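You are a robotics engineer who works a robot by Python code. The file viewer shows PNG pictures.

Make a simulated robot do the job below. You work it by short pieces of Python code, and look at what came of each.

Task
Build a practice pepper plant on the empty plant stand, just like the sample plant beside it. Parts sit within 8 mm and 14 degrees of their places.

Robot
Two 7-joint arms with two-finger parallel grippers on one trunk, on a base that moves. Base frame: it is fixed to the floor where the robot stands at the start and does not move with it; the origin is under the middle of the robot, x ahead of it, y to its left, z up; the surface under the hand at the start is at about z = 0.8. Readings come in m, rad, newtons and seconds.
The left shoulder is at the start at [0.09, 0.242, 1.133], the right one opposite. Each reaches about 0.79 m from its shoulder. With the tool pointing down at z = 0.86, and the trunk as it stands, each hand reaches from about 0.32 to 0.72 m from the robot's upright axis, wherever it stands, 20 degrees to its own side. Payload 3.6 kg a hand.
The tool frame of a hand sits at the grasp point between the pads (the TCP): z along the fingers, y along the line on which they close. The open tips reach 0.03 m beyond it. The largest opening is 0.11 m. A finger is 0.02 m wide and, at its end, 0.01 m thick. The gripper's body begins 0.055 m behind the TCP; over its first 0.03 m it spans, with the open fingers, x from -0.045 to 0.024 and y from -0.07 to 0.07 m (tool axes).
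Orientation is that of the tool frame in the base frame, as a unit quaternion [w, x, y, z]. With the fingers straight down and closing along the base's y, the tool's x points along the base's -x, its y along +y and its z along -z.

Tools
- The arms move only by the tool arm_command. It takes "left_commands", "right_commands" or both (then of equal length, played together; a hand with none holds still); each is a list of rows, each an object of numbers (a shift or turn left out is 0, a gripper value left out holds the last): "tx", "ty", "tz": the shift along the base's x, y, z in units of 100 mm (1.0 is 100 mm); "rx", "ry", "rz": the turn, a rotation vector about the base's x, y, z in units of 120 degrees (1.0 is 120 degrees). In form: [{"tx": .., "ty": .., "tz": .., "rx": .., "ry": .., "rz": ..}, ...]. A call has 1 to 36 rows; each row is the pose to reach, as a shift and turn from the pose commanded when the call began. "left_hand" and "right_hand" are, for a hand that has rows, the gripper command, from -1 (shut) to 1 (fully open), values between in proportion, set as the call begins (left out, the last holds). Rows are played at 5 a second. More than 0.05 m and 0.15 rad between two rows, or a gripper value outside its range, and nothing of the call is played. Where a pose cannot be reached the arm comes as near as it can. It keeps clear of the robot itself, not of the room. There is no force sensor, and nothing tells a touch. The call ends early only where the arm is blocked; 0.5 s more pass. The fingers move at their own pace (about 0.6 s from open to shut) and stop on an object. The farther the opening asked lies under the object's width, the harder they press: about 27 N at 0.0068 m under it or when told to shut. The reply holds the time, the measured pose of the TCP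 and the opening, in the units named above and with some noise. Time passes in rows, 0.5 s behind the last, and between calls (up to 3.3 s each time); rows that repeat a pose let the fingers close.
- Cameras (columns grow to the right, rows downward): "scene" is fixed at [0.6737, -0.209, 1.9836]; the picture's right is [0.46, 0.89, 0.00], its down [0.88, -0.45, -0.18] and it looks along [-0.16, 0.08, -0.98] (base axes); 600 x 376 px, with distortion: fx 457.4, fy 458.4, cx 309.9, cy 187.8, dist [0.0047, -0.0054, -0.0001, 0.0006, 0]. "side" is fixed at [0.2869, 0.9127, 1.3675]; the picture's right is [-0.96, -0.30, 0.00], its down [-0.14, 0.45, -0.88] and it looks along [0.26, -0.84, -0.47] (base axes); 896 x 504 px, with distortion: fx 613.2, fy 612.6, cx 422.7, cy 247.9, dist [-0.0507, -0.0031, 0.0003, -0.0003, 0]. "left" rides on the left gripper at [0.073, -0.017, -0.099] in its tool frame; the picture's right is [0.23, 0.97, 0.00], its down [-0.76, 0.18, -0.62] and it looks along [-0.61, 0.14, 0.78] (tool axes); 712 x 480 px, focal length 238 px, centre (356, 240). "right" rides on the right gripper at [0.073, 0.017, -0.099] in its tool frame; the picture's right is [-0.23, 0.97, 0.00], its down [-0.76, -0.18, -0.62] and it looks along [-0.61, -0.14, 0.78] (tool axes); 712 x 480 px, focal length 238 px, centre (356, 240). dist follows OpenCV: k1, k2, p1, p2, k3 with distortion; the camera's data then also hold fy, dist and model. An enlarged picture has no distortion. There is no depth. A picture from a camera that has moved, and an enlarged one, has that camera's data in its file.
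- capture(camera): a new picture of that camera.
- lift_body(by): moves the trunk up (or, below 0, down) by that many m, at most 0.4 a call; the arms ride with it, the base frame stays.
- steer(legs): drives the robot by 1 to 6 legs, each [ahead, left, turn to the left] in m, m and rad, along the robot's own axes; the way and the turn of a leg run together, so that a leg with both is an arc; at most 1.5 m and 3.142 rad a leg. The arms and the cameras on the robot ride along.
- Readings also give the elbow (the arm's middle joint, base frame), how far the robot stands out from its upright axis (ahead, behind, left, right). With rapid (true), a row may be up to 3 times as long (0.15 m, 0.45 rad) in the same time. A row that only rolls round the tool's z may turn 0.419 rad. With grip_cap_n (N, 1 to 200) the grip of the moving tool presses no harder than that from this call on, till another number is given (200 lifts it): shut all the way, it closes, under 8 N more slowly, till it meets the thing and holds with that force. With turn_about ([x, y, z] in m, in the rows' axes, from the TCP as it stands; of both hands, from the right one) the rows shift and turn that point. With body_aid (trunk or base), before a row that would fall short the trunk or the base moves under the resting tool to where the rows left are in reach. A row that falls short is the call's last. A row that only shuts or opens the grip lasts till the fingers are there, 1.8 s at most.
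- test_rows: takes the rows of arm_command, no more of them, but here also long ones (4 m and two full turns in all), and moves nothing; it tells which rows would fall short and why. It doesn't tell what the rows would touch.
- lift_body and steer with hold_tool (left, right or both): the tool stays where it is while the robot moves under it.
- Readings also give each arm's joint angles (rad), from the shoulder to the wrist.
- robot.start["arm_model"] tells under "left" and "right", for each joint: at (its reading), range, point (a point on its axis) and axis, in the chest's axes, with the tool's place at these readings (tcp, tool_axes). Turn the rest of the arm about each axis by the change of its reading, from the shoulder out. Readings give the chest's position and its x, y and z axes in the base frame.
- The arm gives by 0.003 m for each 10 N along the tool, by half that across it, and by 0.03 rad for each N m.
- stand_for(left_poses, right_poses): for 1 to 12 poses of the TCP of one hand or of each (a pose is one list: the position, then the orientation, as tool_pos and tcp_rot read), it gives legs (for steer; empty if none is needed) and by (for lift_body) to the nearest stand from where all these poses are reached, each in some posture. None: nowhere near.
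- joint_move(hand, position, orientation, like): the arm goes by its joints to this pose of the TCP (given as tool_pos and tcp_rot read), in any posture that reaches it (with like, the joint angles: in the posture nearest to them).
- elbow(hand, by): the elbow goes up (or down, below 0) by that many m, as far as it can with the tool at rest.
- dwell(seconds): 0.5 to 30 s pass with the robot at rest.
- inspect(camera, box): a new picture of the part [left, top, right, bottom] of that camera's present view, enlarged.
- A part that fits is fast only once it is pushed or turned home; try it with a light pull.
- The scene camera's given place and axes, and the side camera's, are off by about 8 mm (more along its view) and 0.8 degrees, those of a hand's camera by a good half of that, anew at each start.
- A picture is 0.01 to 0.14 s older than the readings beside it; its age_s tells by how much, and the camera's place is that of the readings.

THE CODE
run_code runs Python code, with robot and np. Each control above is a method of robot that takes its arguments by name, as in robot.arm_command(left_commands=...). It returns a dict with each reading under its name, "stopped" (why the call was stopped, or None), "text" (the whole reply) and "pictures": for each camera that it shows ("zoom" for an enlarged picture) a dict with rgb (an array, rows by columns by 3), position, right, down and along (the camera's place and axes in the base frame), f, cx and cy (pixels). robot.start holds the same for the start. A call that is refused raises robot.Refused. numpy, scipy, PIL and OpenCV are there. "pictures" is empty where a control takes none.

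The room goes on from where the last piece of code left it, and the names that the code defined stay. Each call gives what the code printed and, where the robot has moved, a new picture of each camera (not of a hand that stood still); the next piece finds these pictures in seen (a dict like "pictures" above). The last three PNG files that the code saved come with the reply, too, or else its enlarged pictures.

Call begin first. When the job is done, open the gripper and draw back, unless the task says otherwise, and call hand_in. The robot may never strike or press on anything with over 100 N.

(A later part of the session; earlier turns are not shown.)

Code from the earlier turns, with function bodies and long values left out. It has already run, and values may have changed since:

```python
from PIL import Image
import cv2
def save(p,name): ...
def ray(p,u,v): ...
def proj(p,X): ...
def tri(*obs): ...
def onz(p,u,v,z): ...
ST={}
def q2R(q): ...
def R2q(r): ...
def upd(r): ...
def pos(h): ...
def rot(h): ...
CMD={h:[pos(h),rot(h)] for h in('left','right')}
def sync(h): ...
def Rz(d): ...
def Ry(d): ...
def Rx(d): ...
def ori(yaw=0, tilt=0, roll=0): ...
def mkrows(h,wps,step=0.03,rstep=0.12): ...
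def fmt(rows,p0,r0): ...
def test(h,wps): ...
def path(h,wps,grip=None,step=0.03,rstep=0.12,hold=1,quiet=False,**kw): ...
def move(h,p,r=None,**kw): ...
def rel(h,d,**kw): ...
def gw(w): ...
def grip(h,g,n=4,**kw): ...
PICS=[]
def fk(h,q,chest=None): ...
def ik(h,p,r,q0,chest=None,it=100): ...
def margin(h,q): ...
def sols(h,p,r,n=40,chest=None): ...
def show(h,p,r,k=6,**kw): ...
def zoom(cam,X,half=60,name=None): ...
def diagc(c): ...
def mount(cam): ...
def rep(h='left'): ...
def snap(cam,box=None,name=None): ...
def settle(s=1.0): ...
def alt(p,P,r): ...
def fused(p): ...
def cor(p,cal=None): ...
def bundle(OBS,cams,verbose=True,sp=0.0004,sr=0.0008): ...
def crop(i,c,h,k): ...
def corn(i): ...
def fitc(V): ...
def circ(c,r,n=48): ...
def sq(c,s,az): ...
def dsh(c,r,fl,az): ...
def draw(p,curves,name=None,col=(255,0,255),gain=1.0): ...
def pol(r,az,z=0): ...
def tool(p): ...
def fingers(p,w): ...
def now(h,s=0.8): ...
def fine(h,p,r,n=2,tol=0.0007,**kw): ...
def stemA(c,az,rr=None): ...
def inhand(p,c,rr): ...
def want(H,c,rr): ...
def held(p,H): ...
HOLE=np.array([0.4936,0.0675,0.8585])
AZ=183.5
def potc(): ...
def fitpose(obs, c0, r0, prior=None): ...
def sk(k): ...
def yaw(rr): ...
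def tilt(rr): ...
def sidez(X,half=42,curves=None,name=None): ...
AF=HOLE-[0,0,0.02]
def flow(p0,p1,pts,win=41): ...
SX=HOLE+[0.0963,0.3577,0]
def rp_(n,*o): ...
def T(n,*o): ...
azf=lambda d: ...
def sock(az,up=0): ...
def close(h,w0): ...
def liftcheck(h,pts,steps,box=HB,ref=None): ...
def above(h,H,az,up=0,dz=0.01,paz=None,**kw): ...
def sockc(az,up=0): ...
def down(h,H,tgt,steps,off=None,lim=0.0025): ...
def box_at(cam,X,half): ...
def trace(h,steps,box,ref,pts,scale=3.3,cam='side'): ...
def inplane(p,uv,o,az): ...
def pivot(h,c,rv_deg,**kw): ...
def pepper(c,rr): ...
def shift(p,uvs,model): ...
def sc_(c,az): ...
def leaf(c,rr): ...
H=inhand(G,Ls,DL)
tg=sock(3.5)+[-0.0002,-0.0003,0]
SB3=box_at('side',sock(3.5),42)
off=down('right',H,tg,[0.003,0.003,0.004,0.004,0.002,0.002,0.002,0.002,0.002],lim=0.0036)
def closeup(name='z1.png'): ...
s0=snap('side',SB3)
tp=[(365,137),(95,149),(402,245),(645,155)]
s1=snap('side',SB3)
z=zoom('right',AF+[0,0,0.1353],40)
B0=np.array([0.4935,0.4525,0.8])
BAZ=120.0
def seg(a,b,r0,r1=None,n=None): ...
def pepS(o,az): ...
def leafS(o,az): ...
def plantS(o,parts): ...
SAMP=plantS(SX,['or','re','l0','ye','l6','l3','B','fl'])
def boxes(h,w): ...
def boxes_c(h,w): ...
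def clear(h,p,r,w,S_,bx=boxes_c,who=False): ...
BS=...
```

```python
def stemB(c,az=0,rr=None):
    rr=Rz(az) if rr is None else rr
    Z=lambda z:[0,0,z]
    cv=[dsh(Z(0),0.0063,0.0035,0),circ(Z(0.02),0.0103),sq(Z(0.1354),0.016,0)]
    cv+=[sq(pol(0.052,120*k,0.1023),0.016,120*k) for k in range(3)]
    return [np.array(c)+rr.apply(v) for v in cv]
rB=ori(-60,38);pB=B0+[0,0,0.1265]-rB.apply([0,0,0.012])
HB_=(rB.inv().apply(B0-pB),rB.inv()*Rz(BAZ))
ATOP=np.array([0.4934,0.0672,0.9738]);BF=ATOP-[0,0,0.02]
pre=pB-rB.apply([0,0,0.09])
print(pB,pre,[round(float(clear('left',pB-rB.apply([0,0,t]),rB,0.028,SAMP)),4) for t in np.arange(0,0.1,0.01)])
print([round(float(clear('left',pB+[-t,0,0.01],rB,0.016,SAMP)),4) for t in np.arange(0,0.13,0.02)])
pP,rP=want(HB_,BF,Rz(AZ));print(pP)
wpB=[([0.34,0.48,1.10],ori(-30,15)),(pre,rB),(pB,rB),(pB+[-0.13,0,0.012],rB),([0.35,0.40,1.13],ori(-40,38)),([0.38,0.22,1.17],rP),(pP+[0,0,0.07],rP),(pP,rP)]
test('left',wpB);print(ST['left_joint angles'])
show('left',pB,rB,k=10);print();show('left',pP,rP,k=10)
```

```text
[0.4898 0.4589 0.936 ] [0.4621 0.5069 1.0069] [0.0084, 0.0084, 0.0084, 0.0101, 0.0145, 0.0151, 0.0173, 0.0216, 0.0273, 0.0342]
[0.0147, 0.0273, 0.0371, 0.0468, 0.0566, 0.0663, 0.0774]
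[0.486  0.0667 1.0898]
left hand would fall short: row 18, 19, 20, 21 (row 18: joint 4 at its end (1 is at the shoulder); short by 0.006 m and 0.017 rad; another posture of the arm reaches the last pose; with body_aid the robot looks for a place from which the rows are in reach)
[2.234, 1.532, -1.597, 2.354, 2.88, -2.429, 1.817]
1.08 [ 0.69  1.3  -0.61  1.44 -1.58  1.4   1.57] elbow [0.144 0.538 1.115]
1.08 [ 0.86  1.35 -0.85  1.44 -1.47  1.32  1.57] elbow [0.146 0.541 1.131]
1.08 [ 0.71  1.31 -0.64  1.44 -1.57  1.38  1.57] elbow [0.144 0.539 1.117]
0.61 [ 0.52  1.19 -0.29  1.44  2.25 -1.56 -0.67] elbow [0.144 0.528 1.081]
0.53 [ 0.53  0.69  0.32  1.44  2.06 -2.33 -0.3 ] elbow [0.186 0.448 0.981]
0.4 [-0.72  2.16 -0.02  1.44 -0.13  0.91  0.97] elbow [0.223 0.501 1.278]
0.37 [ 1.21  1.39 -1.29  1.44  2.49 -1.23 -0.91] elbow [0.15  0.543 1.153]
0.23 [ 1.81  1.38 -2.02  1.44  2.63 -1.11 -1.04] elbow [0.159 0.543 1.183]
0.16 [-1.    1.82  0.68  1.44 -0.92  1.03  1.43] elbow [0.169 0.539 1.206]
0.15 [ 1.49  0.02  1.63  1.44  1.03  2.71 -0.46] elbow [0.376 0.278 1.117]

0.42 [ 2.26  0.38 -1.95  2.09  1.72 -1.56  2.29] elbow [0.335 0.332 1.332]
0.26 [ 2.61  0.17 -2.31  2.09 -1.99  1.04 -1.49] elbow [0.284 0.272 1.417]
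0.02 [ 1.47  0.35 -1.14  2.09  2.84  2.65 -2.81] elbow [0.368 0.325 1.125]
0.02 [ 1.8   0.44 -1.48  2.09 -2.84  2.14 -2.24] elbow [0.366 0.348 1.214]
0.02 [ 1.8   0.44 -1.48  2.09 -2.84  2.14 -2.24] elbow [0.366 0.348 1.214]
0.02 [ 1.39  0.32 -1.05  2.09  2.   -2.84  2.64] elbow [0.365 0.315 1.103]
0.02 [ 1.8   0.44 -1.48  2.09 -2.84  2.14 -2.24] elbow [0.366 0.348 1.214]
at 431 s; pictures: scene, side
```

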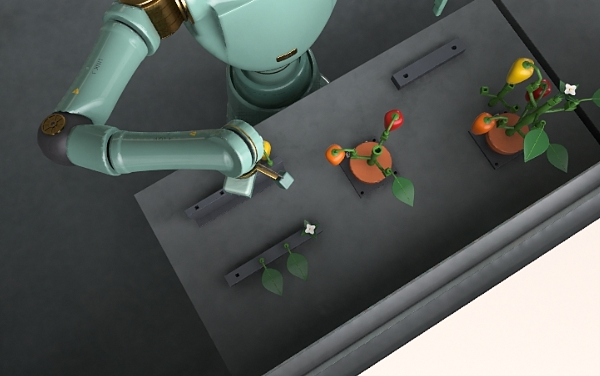

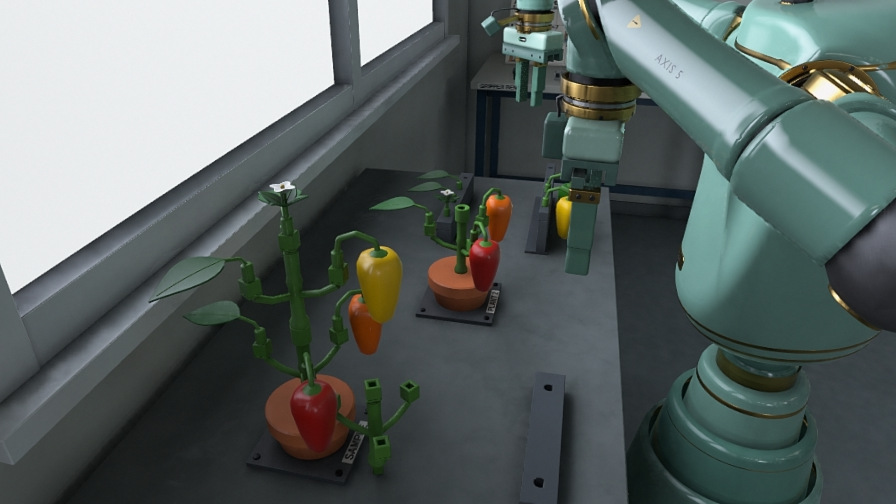

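```python
carry=[(pB+[-0.125,-0.01,0.012],rB),([0.365,0.43,1.08],ori(-60,38)),([0.39,0.33,1.15],ori(-55,38)),([0.46,0.15,1.16],ori(-30,38)),(pP+[0,0,0.06],rP)]
test('left',wpB[:3]+carry+[(pP,rP)])
NEW=plantS(HOLE,['or','re','l0'])
def Bsph(c,rr): 
    S_=np.array(seg([0,0,0],[0,0,0.13],0.011)+sum([seg(pol(0.02,a,0.066),pol(0.052,a,0.082),0.004)+[np.r_[pol(0.052,a,0.0935),0.0125]] for a in(0,120,240)],[]));S_[:,:3]=c+rr.apply(S_[:,:3]);return S_
def ss(A,B): return (np.linalg.norm(A[:,None,:3]-B[None,:,:3],axis=2)-A[:,None,3]-B[None,:,3]).min()
sv=CMD['left'];CMD['left']=[pB+[0,0,0.012],rB];rows=mkrows('left',carry,0.03);CMD['left']=sv
for p,r in rows:
    Bs=Bsph(p+r.apply(HB_[0]),r*HB_[1]);print(p.round(3),'hand',round(clear('left',p,r,0.016,np.r_[SAMP,NEW]),3),'B',round(ss(Bs,np.r_[SAMP,NEW]),3))
print([round(float(clear('left',p,r,0.11,SAMP)),3) for p,r in mkrows('left',wpB[:2])])
```

```text
every row is in reach
[0.465 0.457 0.948] hand 0.028 B 0.027
[0.44  0.455 0.948] hand 0.038 B 0.04
[0.415 0.453 0.948] hand 0.049 B 0.058
[0.39  0.451 0.948] hand 0.059 B 0.078
[0.365 0.449 0.948] hand 0.073 B 0.1
[0.365 0.445 0.974] hand 0.065 B 0.079
[0.365 0.441 1.001] hand 0.063 B 0.062
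[0.365 0.438 1.027] hand 0.069 B 0.05
[0.365 0.434 1.054] hand 0.075 B 0.043
[0.365 0.43  1.08 ] hand 0.073 B 0.037
[0.37  0.41  1.094] hand 0.073 B 0.031
[0.375 0.39  1.108] hand 0.077 B 0.033
[0.38  0.37  1.122] hand 0.084 B 0.043
[0.385 0.35  1.136] hand 0.095 B 0.058
[0.39 0.33 1.15] hand 0.11 B 0.077
[0.4   0.304 1.151] hand 0.117 B 0.092
[0.41  0.279 1.153] hand 0.123 B 0.111
[0.42  0.253 1.154] hand 0.135 B 0.09
[0.43  0.227 1.156] hand 0.149 B 0.071
[0.44  0.201 1.157] hand 0.152 B 0.054
[0.45  0.176 1.159] hand 0.146 B 0.042
[0.46 0.15 1.16] hand 0.145 B 0.033
[0.465 0.133 1.158] hand 0.144 B 0.03
[0.47  0.117 1.156] hand 0.144 B 0.032
[0.476 0.1   1.154] hand 0.139 B 0.032
[0.481 0.083 1.152] hand 0.136 B 0.022
[0.486 0.067 1.15 ] hand 0.134 B 0.017
[0.146, 0.134, 0.127, 0.123, 0.124, 0.105, 0.091, 0.082, 0.064, 0.038, 0.017]
at 431 s; pictures: scene, side
```

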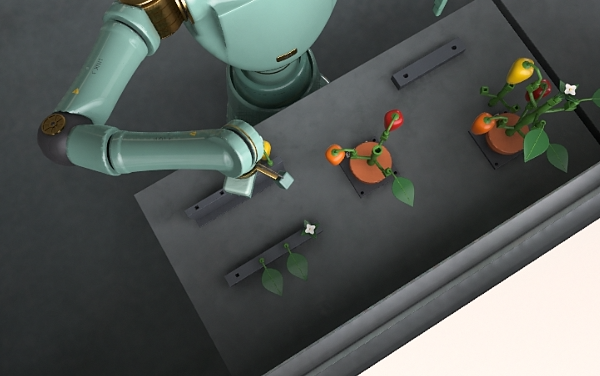

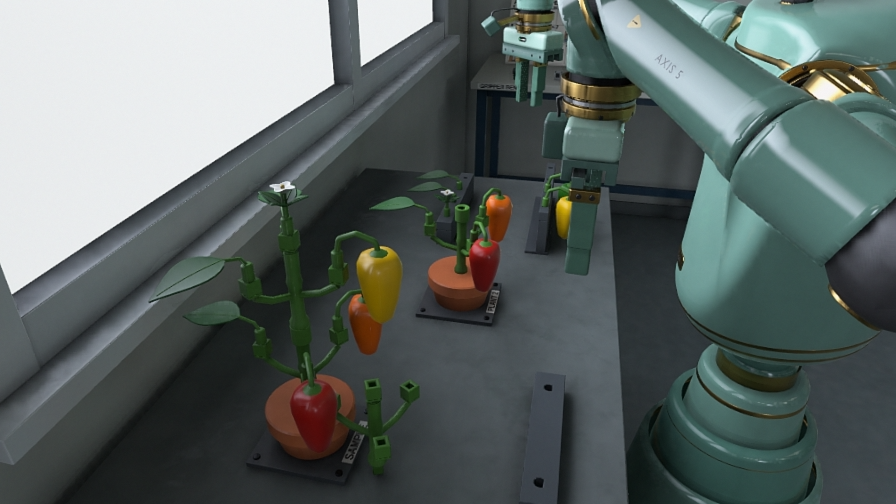

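```python
def sph(p,S_):
    out=[]
    for s in S_:
        d=s[:3]-p['position'];d/=np.linalg.norm(d);u=np.cross(d,[0,0,1.]);u/=np.linalg.norm(u);v=np.cross(d,u);a=np.linspace(0,2*np.pi,20)
        out.append(s[:3]+s[3]*(np.outer(np.cos(a),u)+np.outer(np.sin(a),v)))
    return out
grip('left',gw(0.028))
path('left',wpB[:1]+[(pre+[-0.02,0.02,0.02],rB)]);fine('left',pre,rB,n=1)
RS=np.array(pepS(SX+pol(0.052,123.5,0.0823),123.5));YS=np.array(pepS(SX+pol(0.052,183.5,0.1976),183.5))
z=snap('left',[170,20,540,270]);draw(cor(z),stemB(B0,BAZ)+sph(cor(z),RS[::2]),'z1.png',gain=1.3)
z=snap('side',[250,230,520,490]);draw(cor(z),stemB(B0,BAZ)+sph(cor(z),np.r_[RS[::2],YS[::2]]),'z2.png',gain=1.3)
print(ST['left_elbow'],ST['left_joint angles'])
```

```text
left at [0.2996 0.3604 1.1196] err mm [-0.  -0.7  0.5] deg [ 0.06  0.14 -0.02] w 0.0283
left at [0.4421 0.5268 1.0249] err mm [-0.  -0.1 -2. ] deg [ 0.25  0.1  -0.21] w 0.0283
left fine [0.4624 0.5069 1.0075] err [0.3 0.  0.6] [ 0.19  0.06 -0.07]
[0.1222, 0.5504, 1.1934] [2.168, 1.494, -2.161, 1.41, 2.676, -1.429, -0.899]
at 437 s; pictures: scene, left, side, z1.png, z2.png
```

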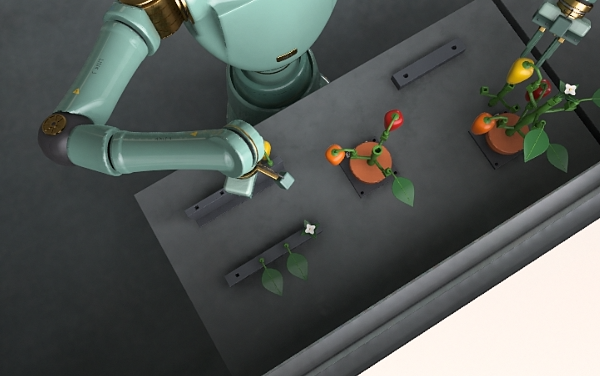

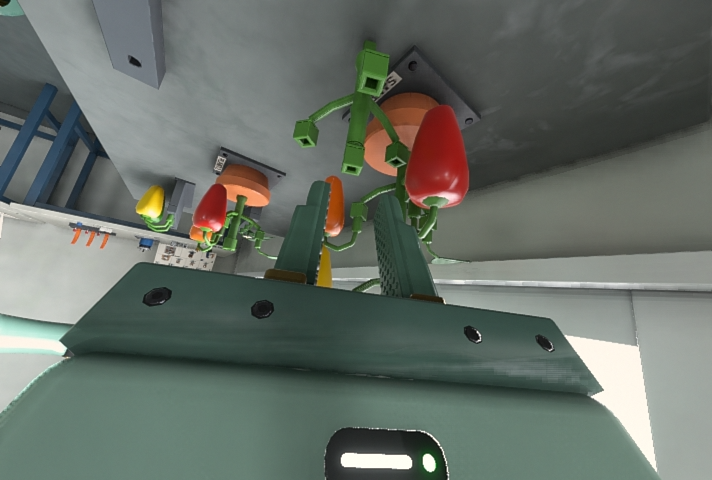

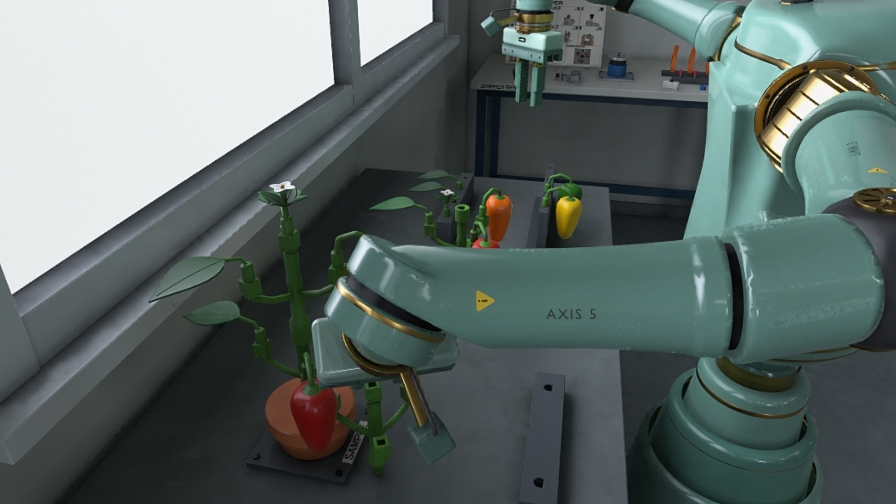

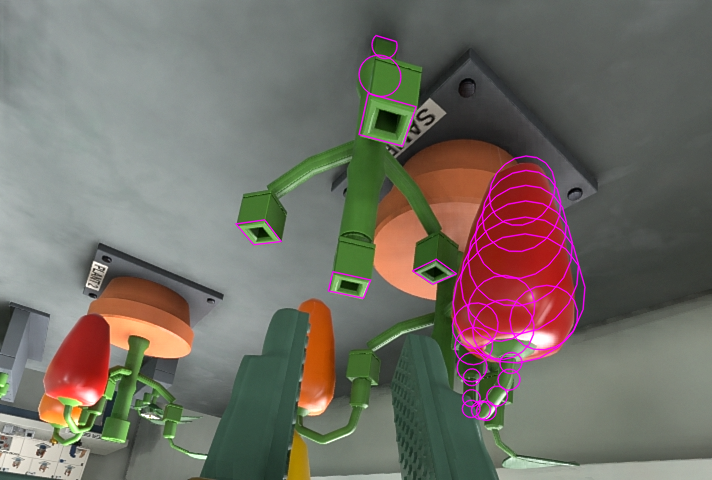

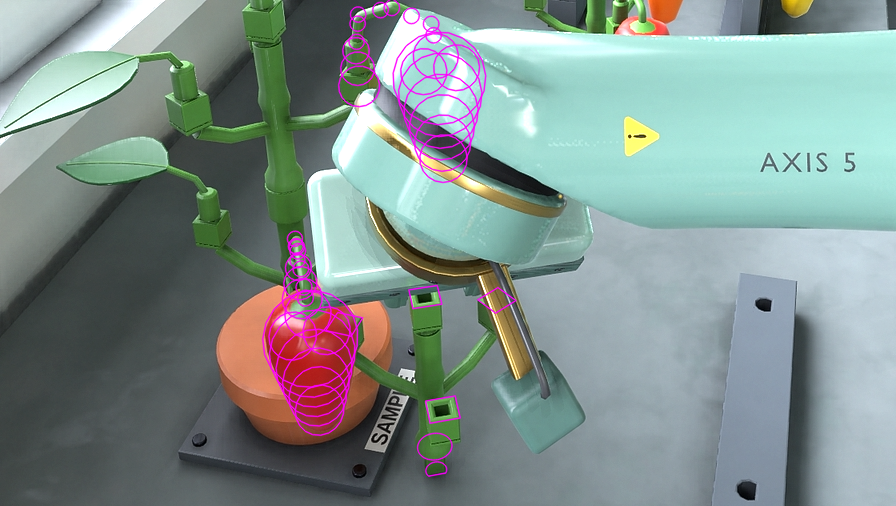

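```python
fine('left',pB-rB.apply([0,0,0.04]),rB,step=0.01)
z=snap('left',[230,90,500,272]);draw(cor(z),stemB(B0,BAZ),'z1.png',gain=1.3)
fine('left',pB,rB,step=0.006)
z=snap('left',[230,90,500,272]);draw(cor(z),stemB(B0,BAZ),'z2.png',gain=1.3)
```

```text
left fine [0.4776 0.4797 0.9678] err [ 0.2 -0.6  0.3] [ 0.18  0.01 -0.11]
left fine [0.4898 0.4587 0.9362] err [-0.  -0.2  0.3] [ 0.13  0.05 -0.08]
at 445 s; pictures: scene, left, side, z1.png, z2.png
```

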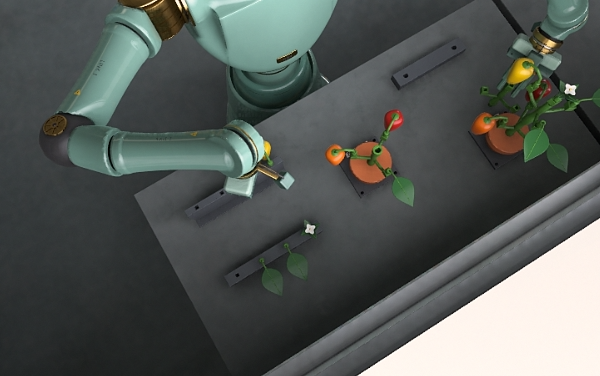

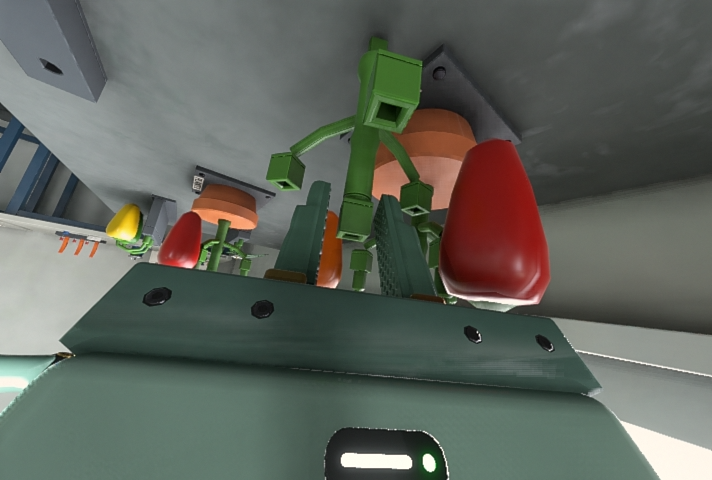

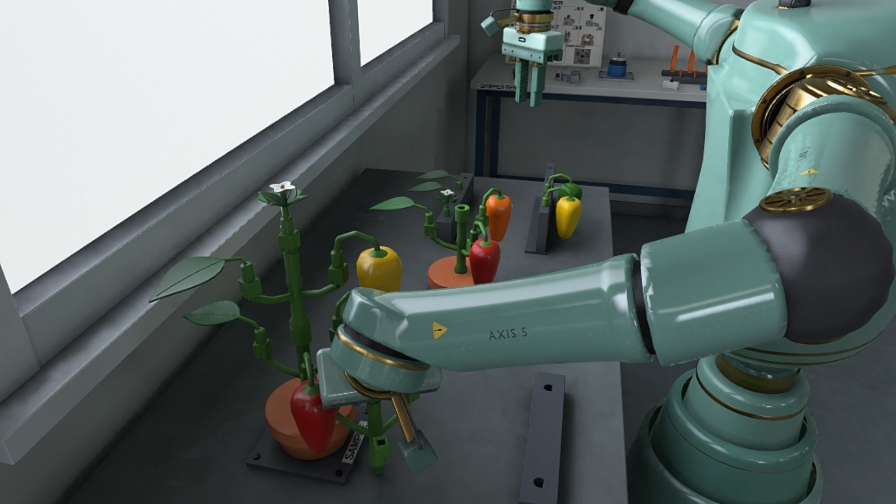

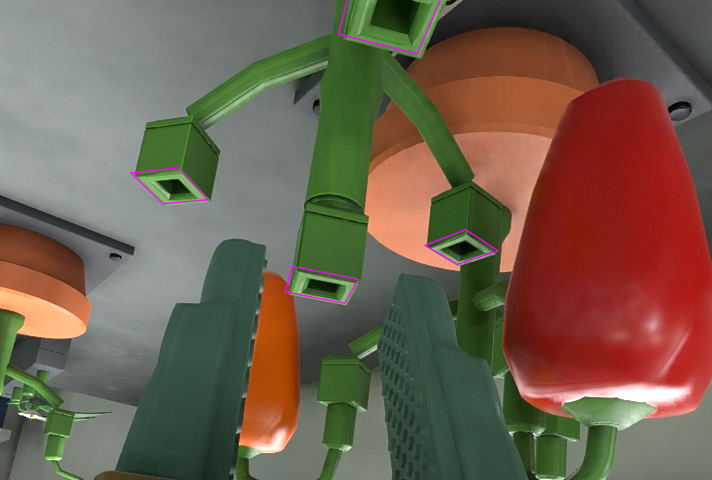

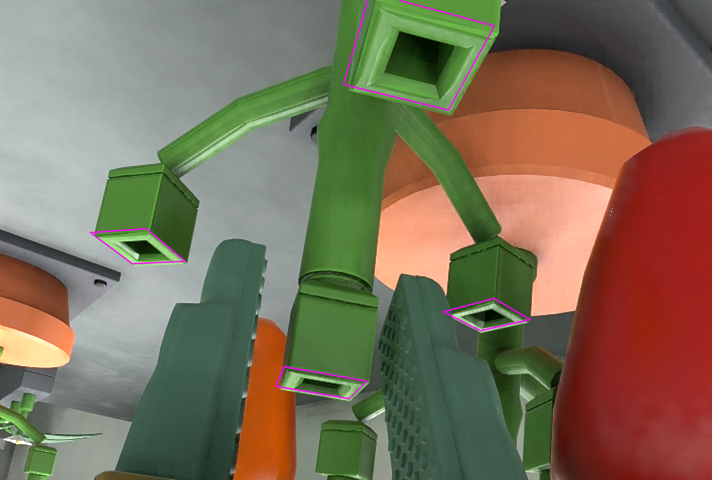

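```python
LB=[200,20,540,250]
close('left',0.022)
G=snap('left',LB);draw(cor(G),stemB(B0,BAZ),'z1.png',gain=1.3);HBB=inhand(G,B0,Rz(BAZ));print(HBB[0],G['id'])
pts=proj(cor(G),[B0+pol(0.052,a,0.1023) for a in(0,120,240)]+[B0+[0,0,0.1354]])
r1=liftcheck('left',pts,[0.002,0.002,0.002,0.002],box=LB,ref=G)
c,rr=held(r1,HBB);draw(cor(r1),stemB(c,0,rr),'z2.png',gain=1.3)
```

```text
left at [0.4892 0.4585 0.9364] err mm [ 0.  -1.   0.6] deg [ 0.02  0.05 -0.1 ] w 0.016
left at [0.4894 0.4599 0.9362] err mm [0.2 0.4 0.4] deg [ 0.07  0.15 -0.12] w 0.0154
[0.0781 0.0005 0.1114] 210
cmd z 0.9378 lag mm [-1.2  0.7 -0.3] flow [ 0.  -0.   0.9  0.4  0.  -0.  -0.6 -0.1] 0.0154
cmd z 0.9398 lag mm [-0.9  0.6 -1.4] flow [-0.  -0.  -0.1 -0.   0.   0.  -0.1 -0. ] 0.0154
cmd z 0.9418 lag mm [-1.8  1.1  0. ] flow [ 0.  -0.   0.7  0.3  0.1 -0.  -0.6 -0.1] 0.0154
cmd z 0.9438 lag mm [-0.6  0.8 -0.1] flow [-22.5 -11.7   0.2   0.1   0.1   0.   -0.5  -0.1] 0.0154
SLIP?
at 455 s; pictures: scene, left, side, z1.png, z2.png
```

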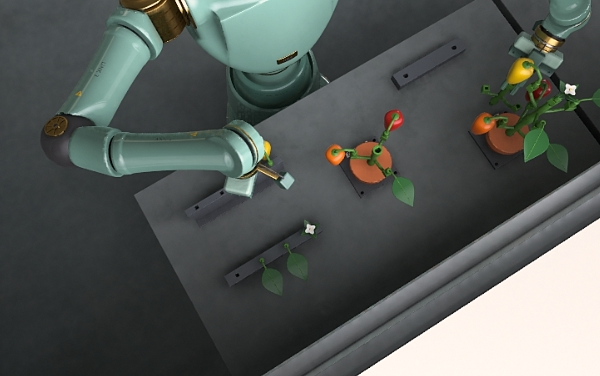

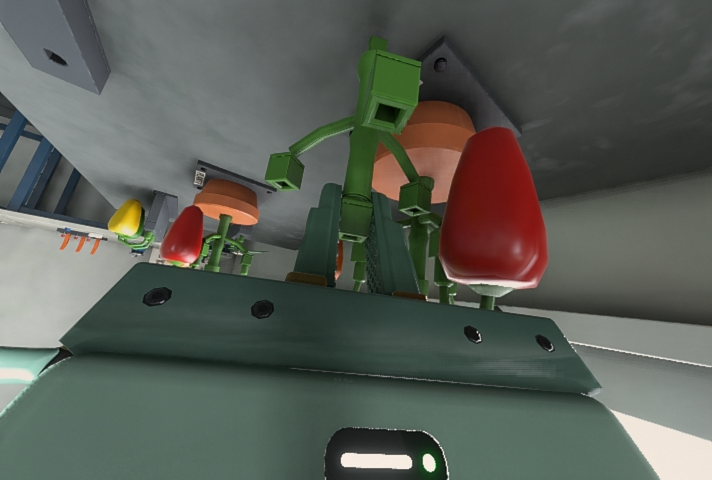

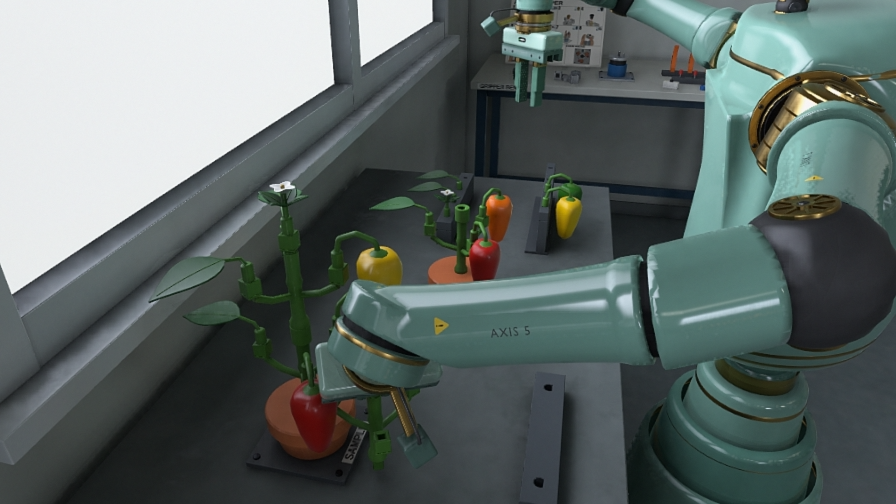

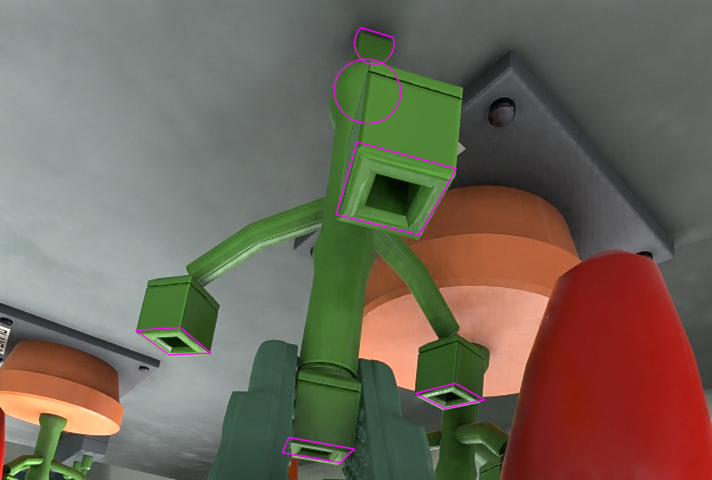

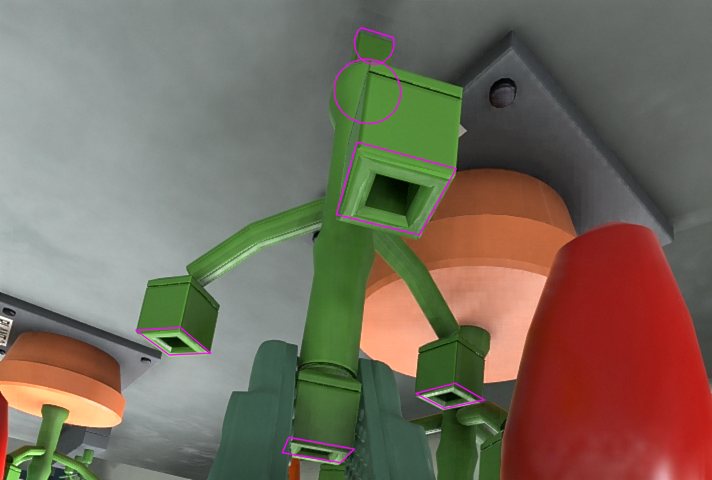

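```python
path('left',[(pB+[-0.03,-0.002,0.011],rB)],step=0.008)
path('left',carry[:1],step=0.015);settle(0.5)
r1=snap('left',LB);c,rr=held(r1,HBB);draw(cor(r1),stemB(c,0,rr),'z1.png',gain=1.3);print(flow(G,r1,pts,25).ravel())
path('left',carry[1:2],step=0.02);settle(0.5)
r1=snap('left',LB);c,rr=held(r1,HBB);draw(cor(r1),stemB(c,0,rr),'z2.png',gain=1.3);print(flow(G,r1,pts,25).ravel())
```

```text
left at [0.4602 0.4565 0.9486] err mm [ 0.4 -0.4  1.6] deg [-0.11  0.06 -0.05] w 0.0154
left at [0.3641 0.448  0.9479] err mm [-0.7 -0.9 -0.1] deg [-0.05  0.16 -0.07] w 0.0154
[  0.6   0.  335.9 112.9 -42.2 162.5  -0.3   0. ]
left at [0.3672 0.4295 1.081 ] err mm [ 2.2 -0.5  1. ] deg [-0.04  0.03  0.07] w 0.0154
[  61.3  -99.3  335.1 -111.2    0.7    0.2   45.3  -52.3]
at 460 s; pictures: scene, left, side, z1.png, z2.png
```

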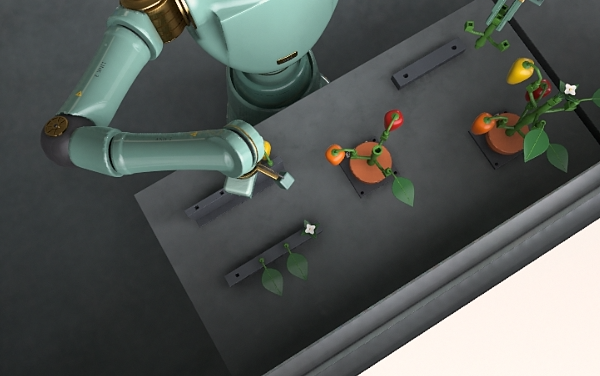

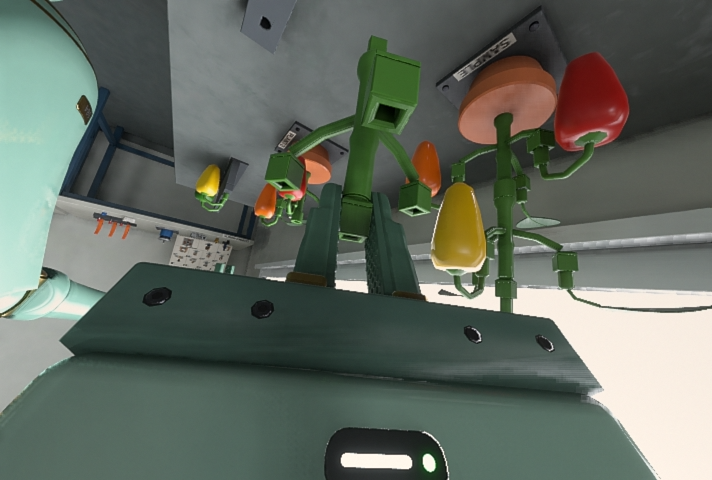

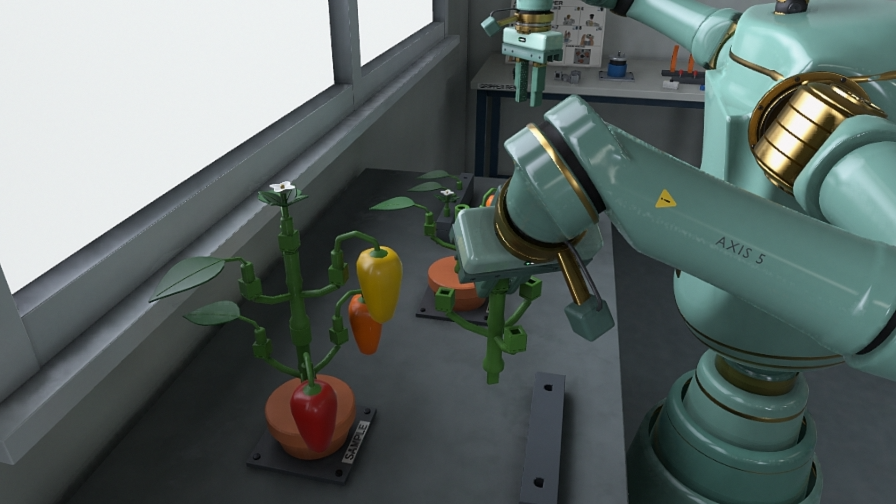

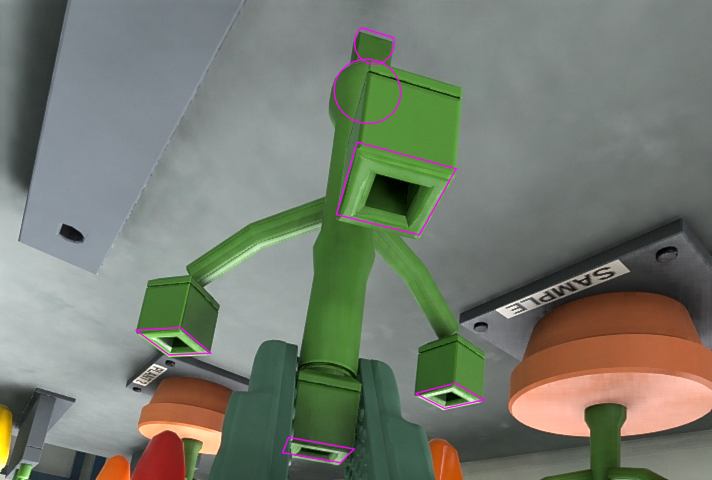

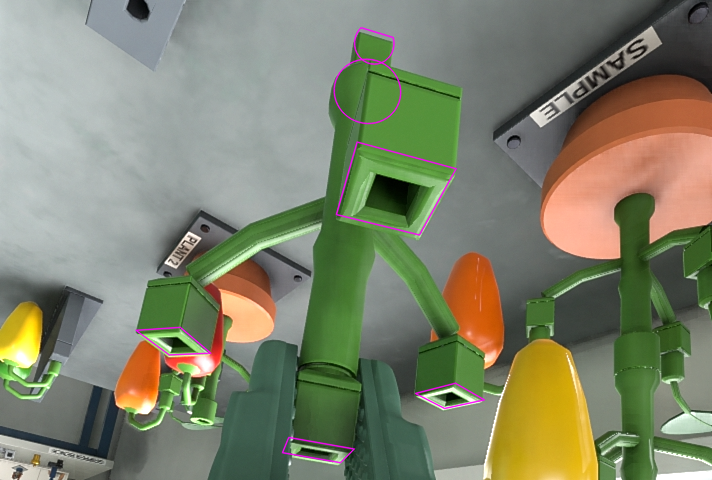

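```python
pP,rP=want(HBB,BF,Rz(AZ))
path('left',carry[2:4]+[(pP+[0,0,0.06],rP)],step=0.02,rstep=0.08)
fine('left',*want(HBB,ATOP+[0,0,0.012],Rz(AZ)),step=0.008)
def atop(c): return [dsh(c,0.0083,0.0055,AZ),circ(c,0.0112)]
r1=snap('left',[290,0,470,121]);c,rr=held(r1,HBB);draw(cor(r1),stemB(c,0,rr)+atop(ATOP),'z1.png',gain=1.3)
sidez(ATOP+[0,0,0.02],42,stemB(c,0,rr)+atop(ATOP),'z2.png')
print(ST['left_elbow'],ST['left_joint angles'])
```

```text
left at [0.487  0.0662 1.1487] err mm [ 0.7 -0.4 -1. ] deg [-0.16 -0.26 -0.08] w 0.0154
left fine [0.4863 0.0659 1.122 ] err [ 0.1 -0.7  0.3] [ 0.06  0.28 -0.14]
zoom 219 side f 3652.0 None
[0.3217, 0.3381, 1.338] [2.381, 0.396, -1.885, 2.061, 1.88, -1.587, 2.204]
at 471 s; pictures: scene, left, side, z1.png, z2.png
```

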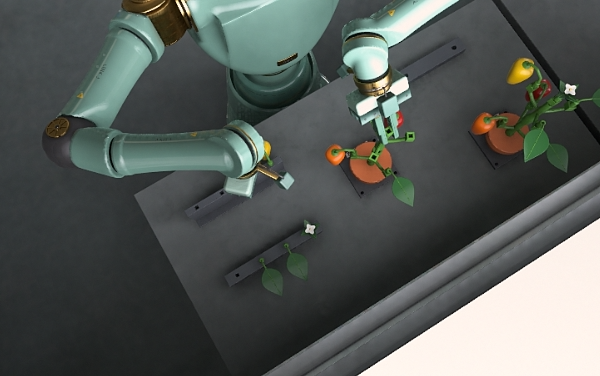

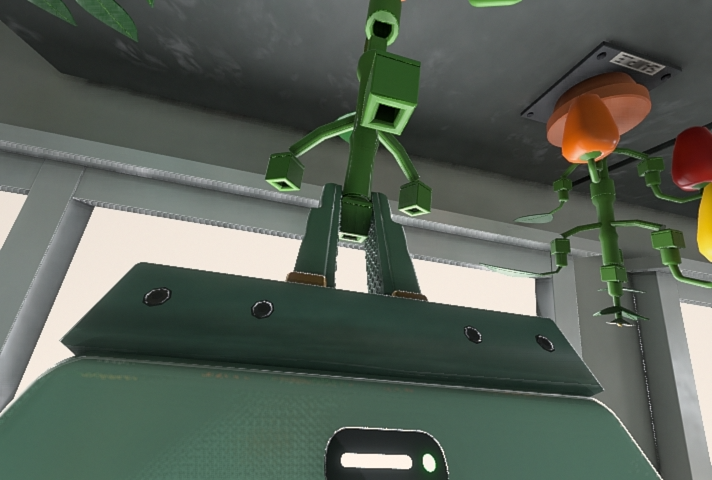

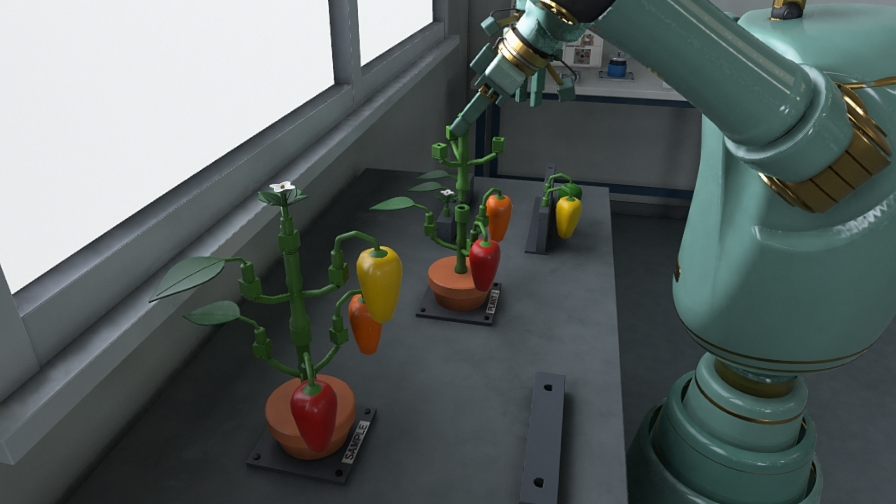

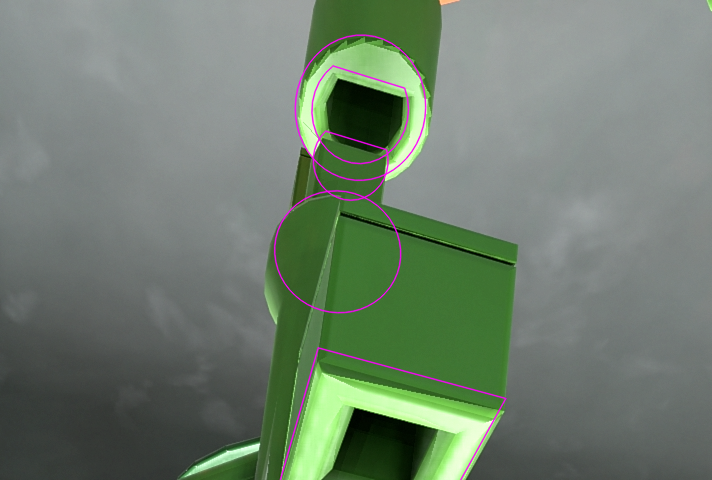

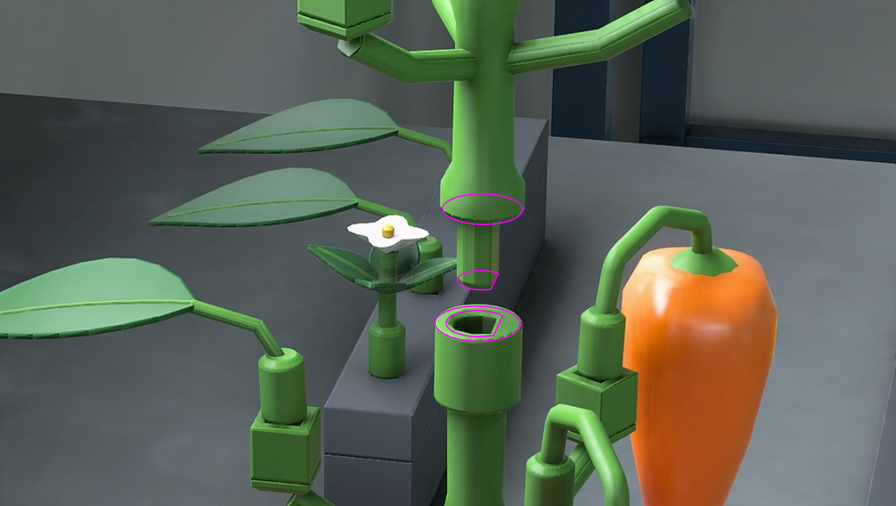

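```python
tg=ATOP+[-0.0005,0.0007,0]
fine('left',*want(HBB,tg+[0,0,0.003],Rz(AZ)),step=0.004,tol=0.0005)
SB3=box_at('side',ATOP,42)
def closeB(name='z1.png'):
    r1=snap('left',[320,0,440,81]);im=cv2.resize(r1['rgb'][60:380,200:520],(560,560),interpolation=cv2.INTER_CUBIC)
    s1=snap('side',SB3);im2=cv2.resize(np.clip(s1['rgb'][173:313,378:518]*1.4,0,255).astype(np.uint8),(560,560),interpolation=cv2.INTER_CUBIC)
    Image.fromarray(np.hstack([im,im2])).save(name)
closeB()
```

```text
left fine [0.4864 0.0678 1.1135] err [0.7 0.5 0.7] [-0.16 -0.11 -0.1 ]
at 475 s; pictures: scene, left, side, z1.png
```

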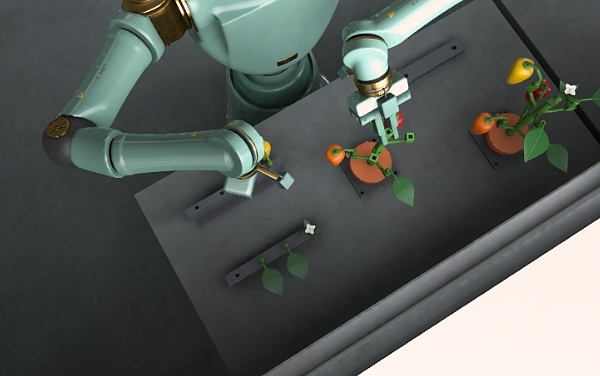

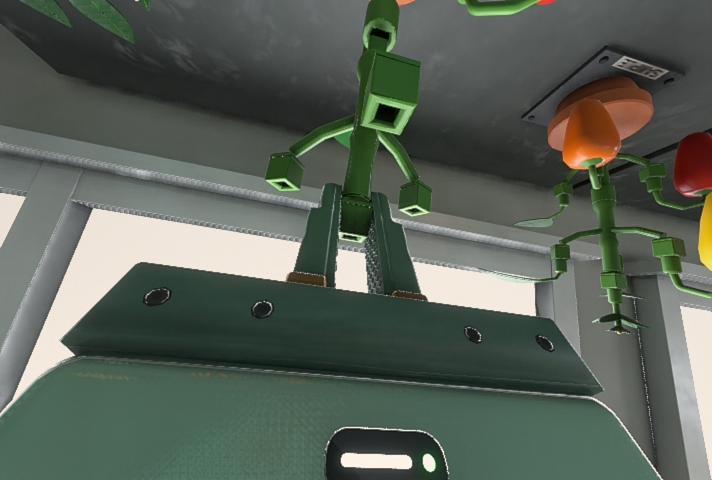

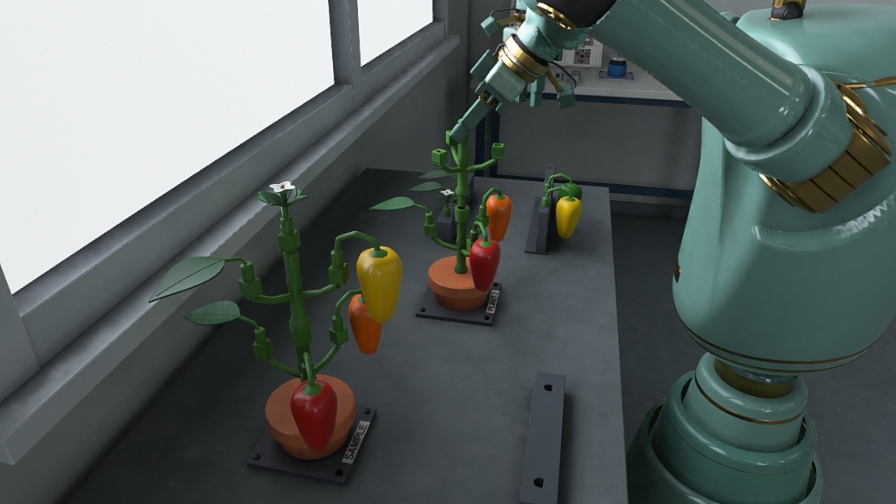

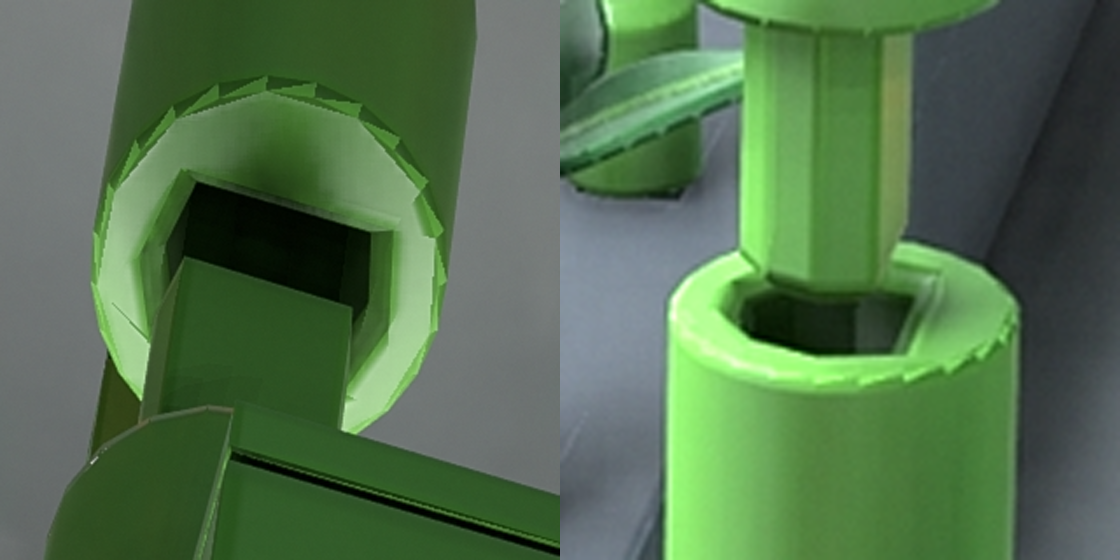

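```python
P,r=now('left',0);off=CMD['left'][0]-P
rel('left',[-0.0005,0.0002,0],quiet=True)
tgB=tg-[0,0,0.02]
down('left',HBB,tgB,[0.003,0.002,0.002,0.003,0.004],off,lim=0.0025)
closeB()
r1=snap('left',LB);c,rr=held(r1,HBB);draw(cor(r1),stemB(c,0,rr),'z2.png',gain=1.3)
```

```text
part-target mm [ 0.1 -0.3 19.5] give [-0.3 -0.6 -1.2] tilt [-0.14  0.17] yaw 183.4 0.0154
part-target mm [-0.1  0.8 16.9] give [-0.1  0.3 -1.8] tilt [0.06 0.1 ] yaw 183.4 0.0154
part-target mm [ 0.3  0.5 15.8] give [-0.2  0.2 -1. ] tilt [-0.15  0.17] yaw 183.4 0.0154
part-target mm [ 0.1  0.4 11.9] give [-0.3 -0.1 -1.9] tilt [-0.07  0.07] yaw 183.4 0.0154
part-target mm [0.2 0.1 8.3] give [-0.  -0.3 -1.4] tilt [-0.01  0.11] yaw 183.4 0.0154
at 482 s; pictures: scene, left, side, z1.png, z2.png
```

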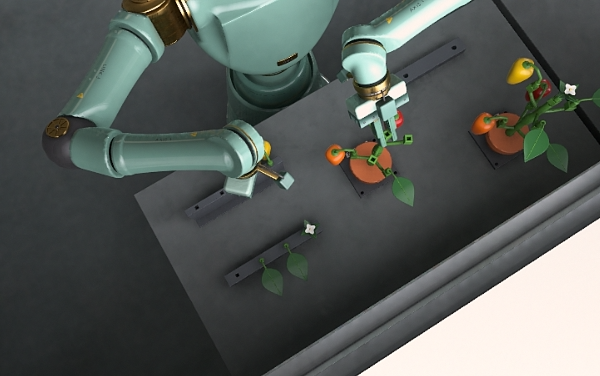

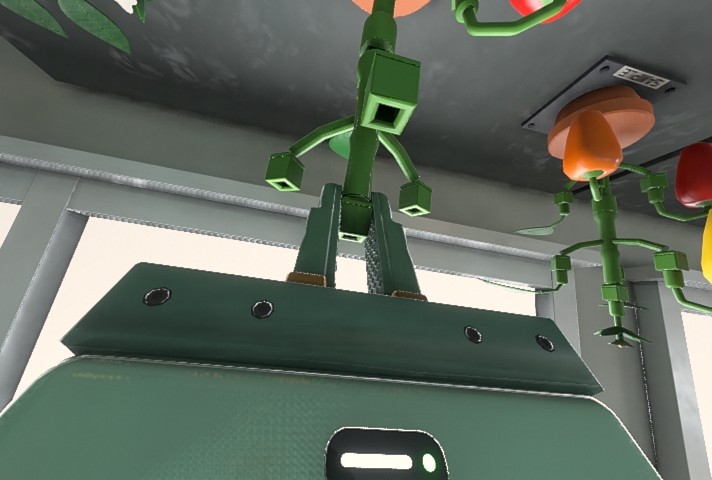

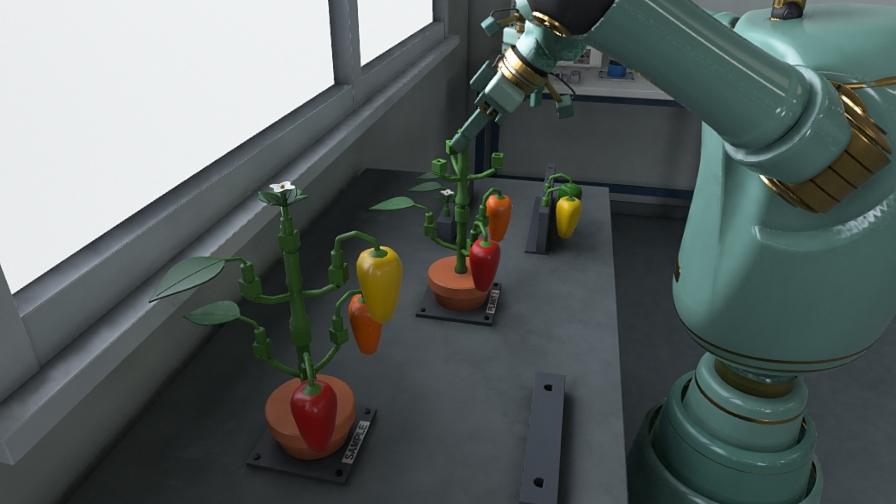

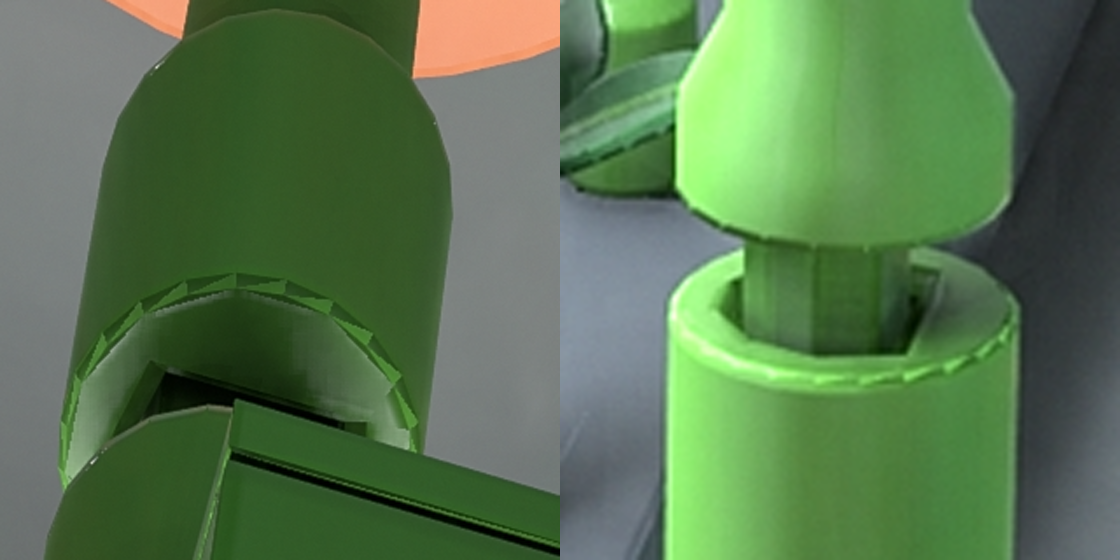

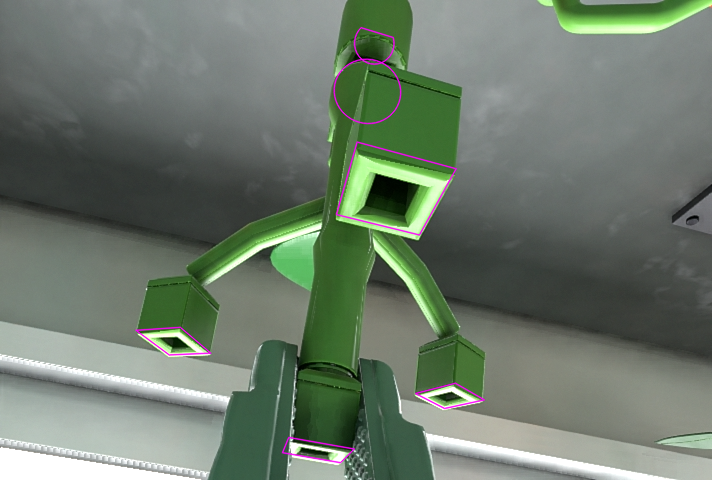

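```python
down('left',HBB,tgB,[0.004,0.002,0.002],off,lim=0.002)
SB4=box_at('side',ATOP+[0,0,0.05],42);s0=snap('side',SB4)
tp=proj(cor(s0),[BF+pol(0.052,a,0.1023) for a in(63.5,183.5)]+[ATOP+[0,0,-0.021]]);print(tp)
def trace2(h,steps,box,ref,pts,fw=0.3,scale=3.4):
    for dz in steps:
        rel(h,pol(-fw*dz*0.001,3.5,dz*0.001),step=0.002,quiet=True);P,r=now(h,0.5);s=snap('side',box);PICS.pop();f=flow(ref,s,pts)
        print('cmd %.1f meas %.1f'%(CMD[h][0][2]*1000,P[2]*1000),'up mm',(-f[:,1]/scale).round(2),'right',(f[:,0]/scale).round(2))
    return s
s=trace2('left',[-1,-1,-1,-1,-1.5,-1.5],SB4,s0,tp);draw(cor(s),stemB(BF,AZ),'z1.png');closeB('z2.png')
```

```text
part-target mm [-0.3  0.1  5.2] give [-1.  -0.4 -0.6] tilt [-0.23  0.09] yaw 183.4 0.0154
part-target mm [-0.6 -0.2  2.7] give [-1.4 -0.4 -1. ] tilt [-0.28  0.18] yaw 183.4 0.0154
part-target mm [ 0.1 -0.1  0.1] give [-0.4 -0.7 -1.7] tilt [-0.14  0.03] yaw 183.4 0.0154
[[310.1296 186.1075]
 [657.5285 146.7812]
 [442.7094 504.3989]]
cmd 1088.9 meas 1089.3 up mm [-0.47 -0.5  -0.29] right [-0.44 -0.41  0.06]
cmd 1087.9 meas 1089.4 up mm [-0.5  -0.53 -0.18] right [-0.41 -0.35  0.03]
cmd 1086.9 meas 1089.5 up mm [-0.5  -0.56 -0.06] right [-0.38 -0.35  0.03]
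cmd 1085.9 meas 1089.4 up mm [-0.47 -0.56 -0.06] right [-0.29 -0.29  0.06]
cmd 1084.4 meas 1089.6 up mm [-0.44 -0.59 -0.15] right [-0.24 -0.21  0.12]
cmd 1082.9 meas 1088.5 up mm [-0.47 -0.53 -0.18] right [-0.44 -0.41 -0.  ]
at 491 s; pictures: scene, left, side, z1.png, z2.png
```

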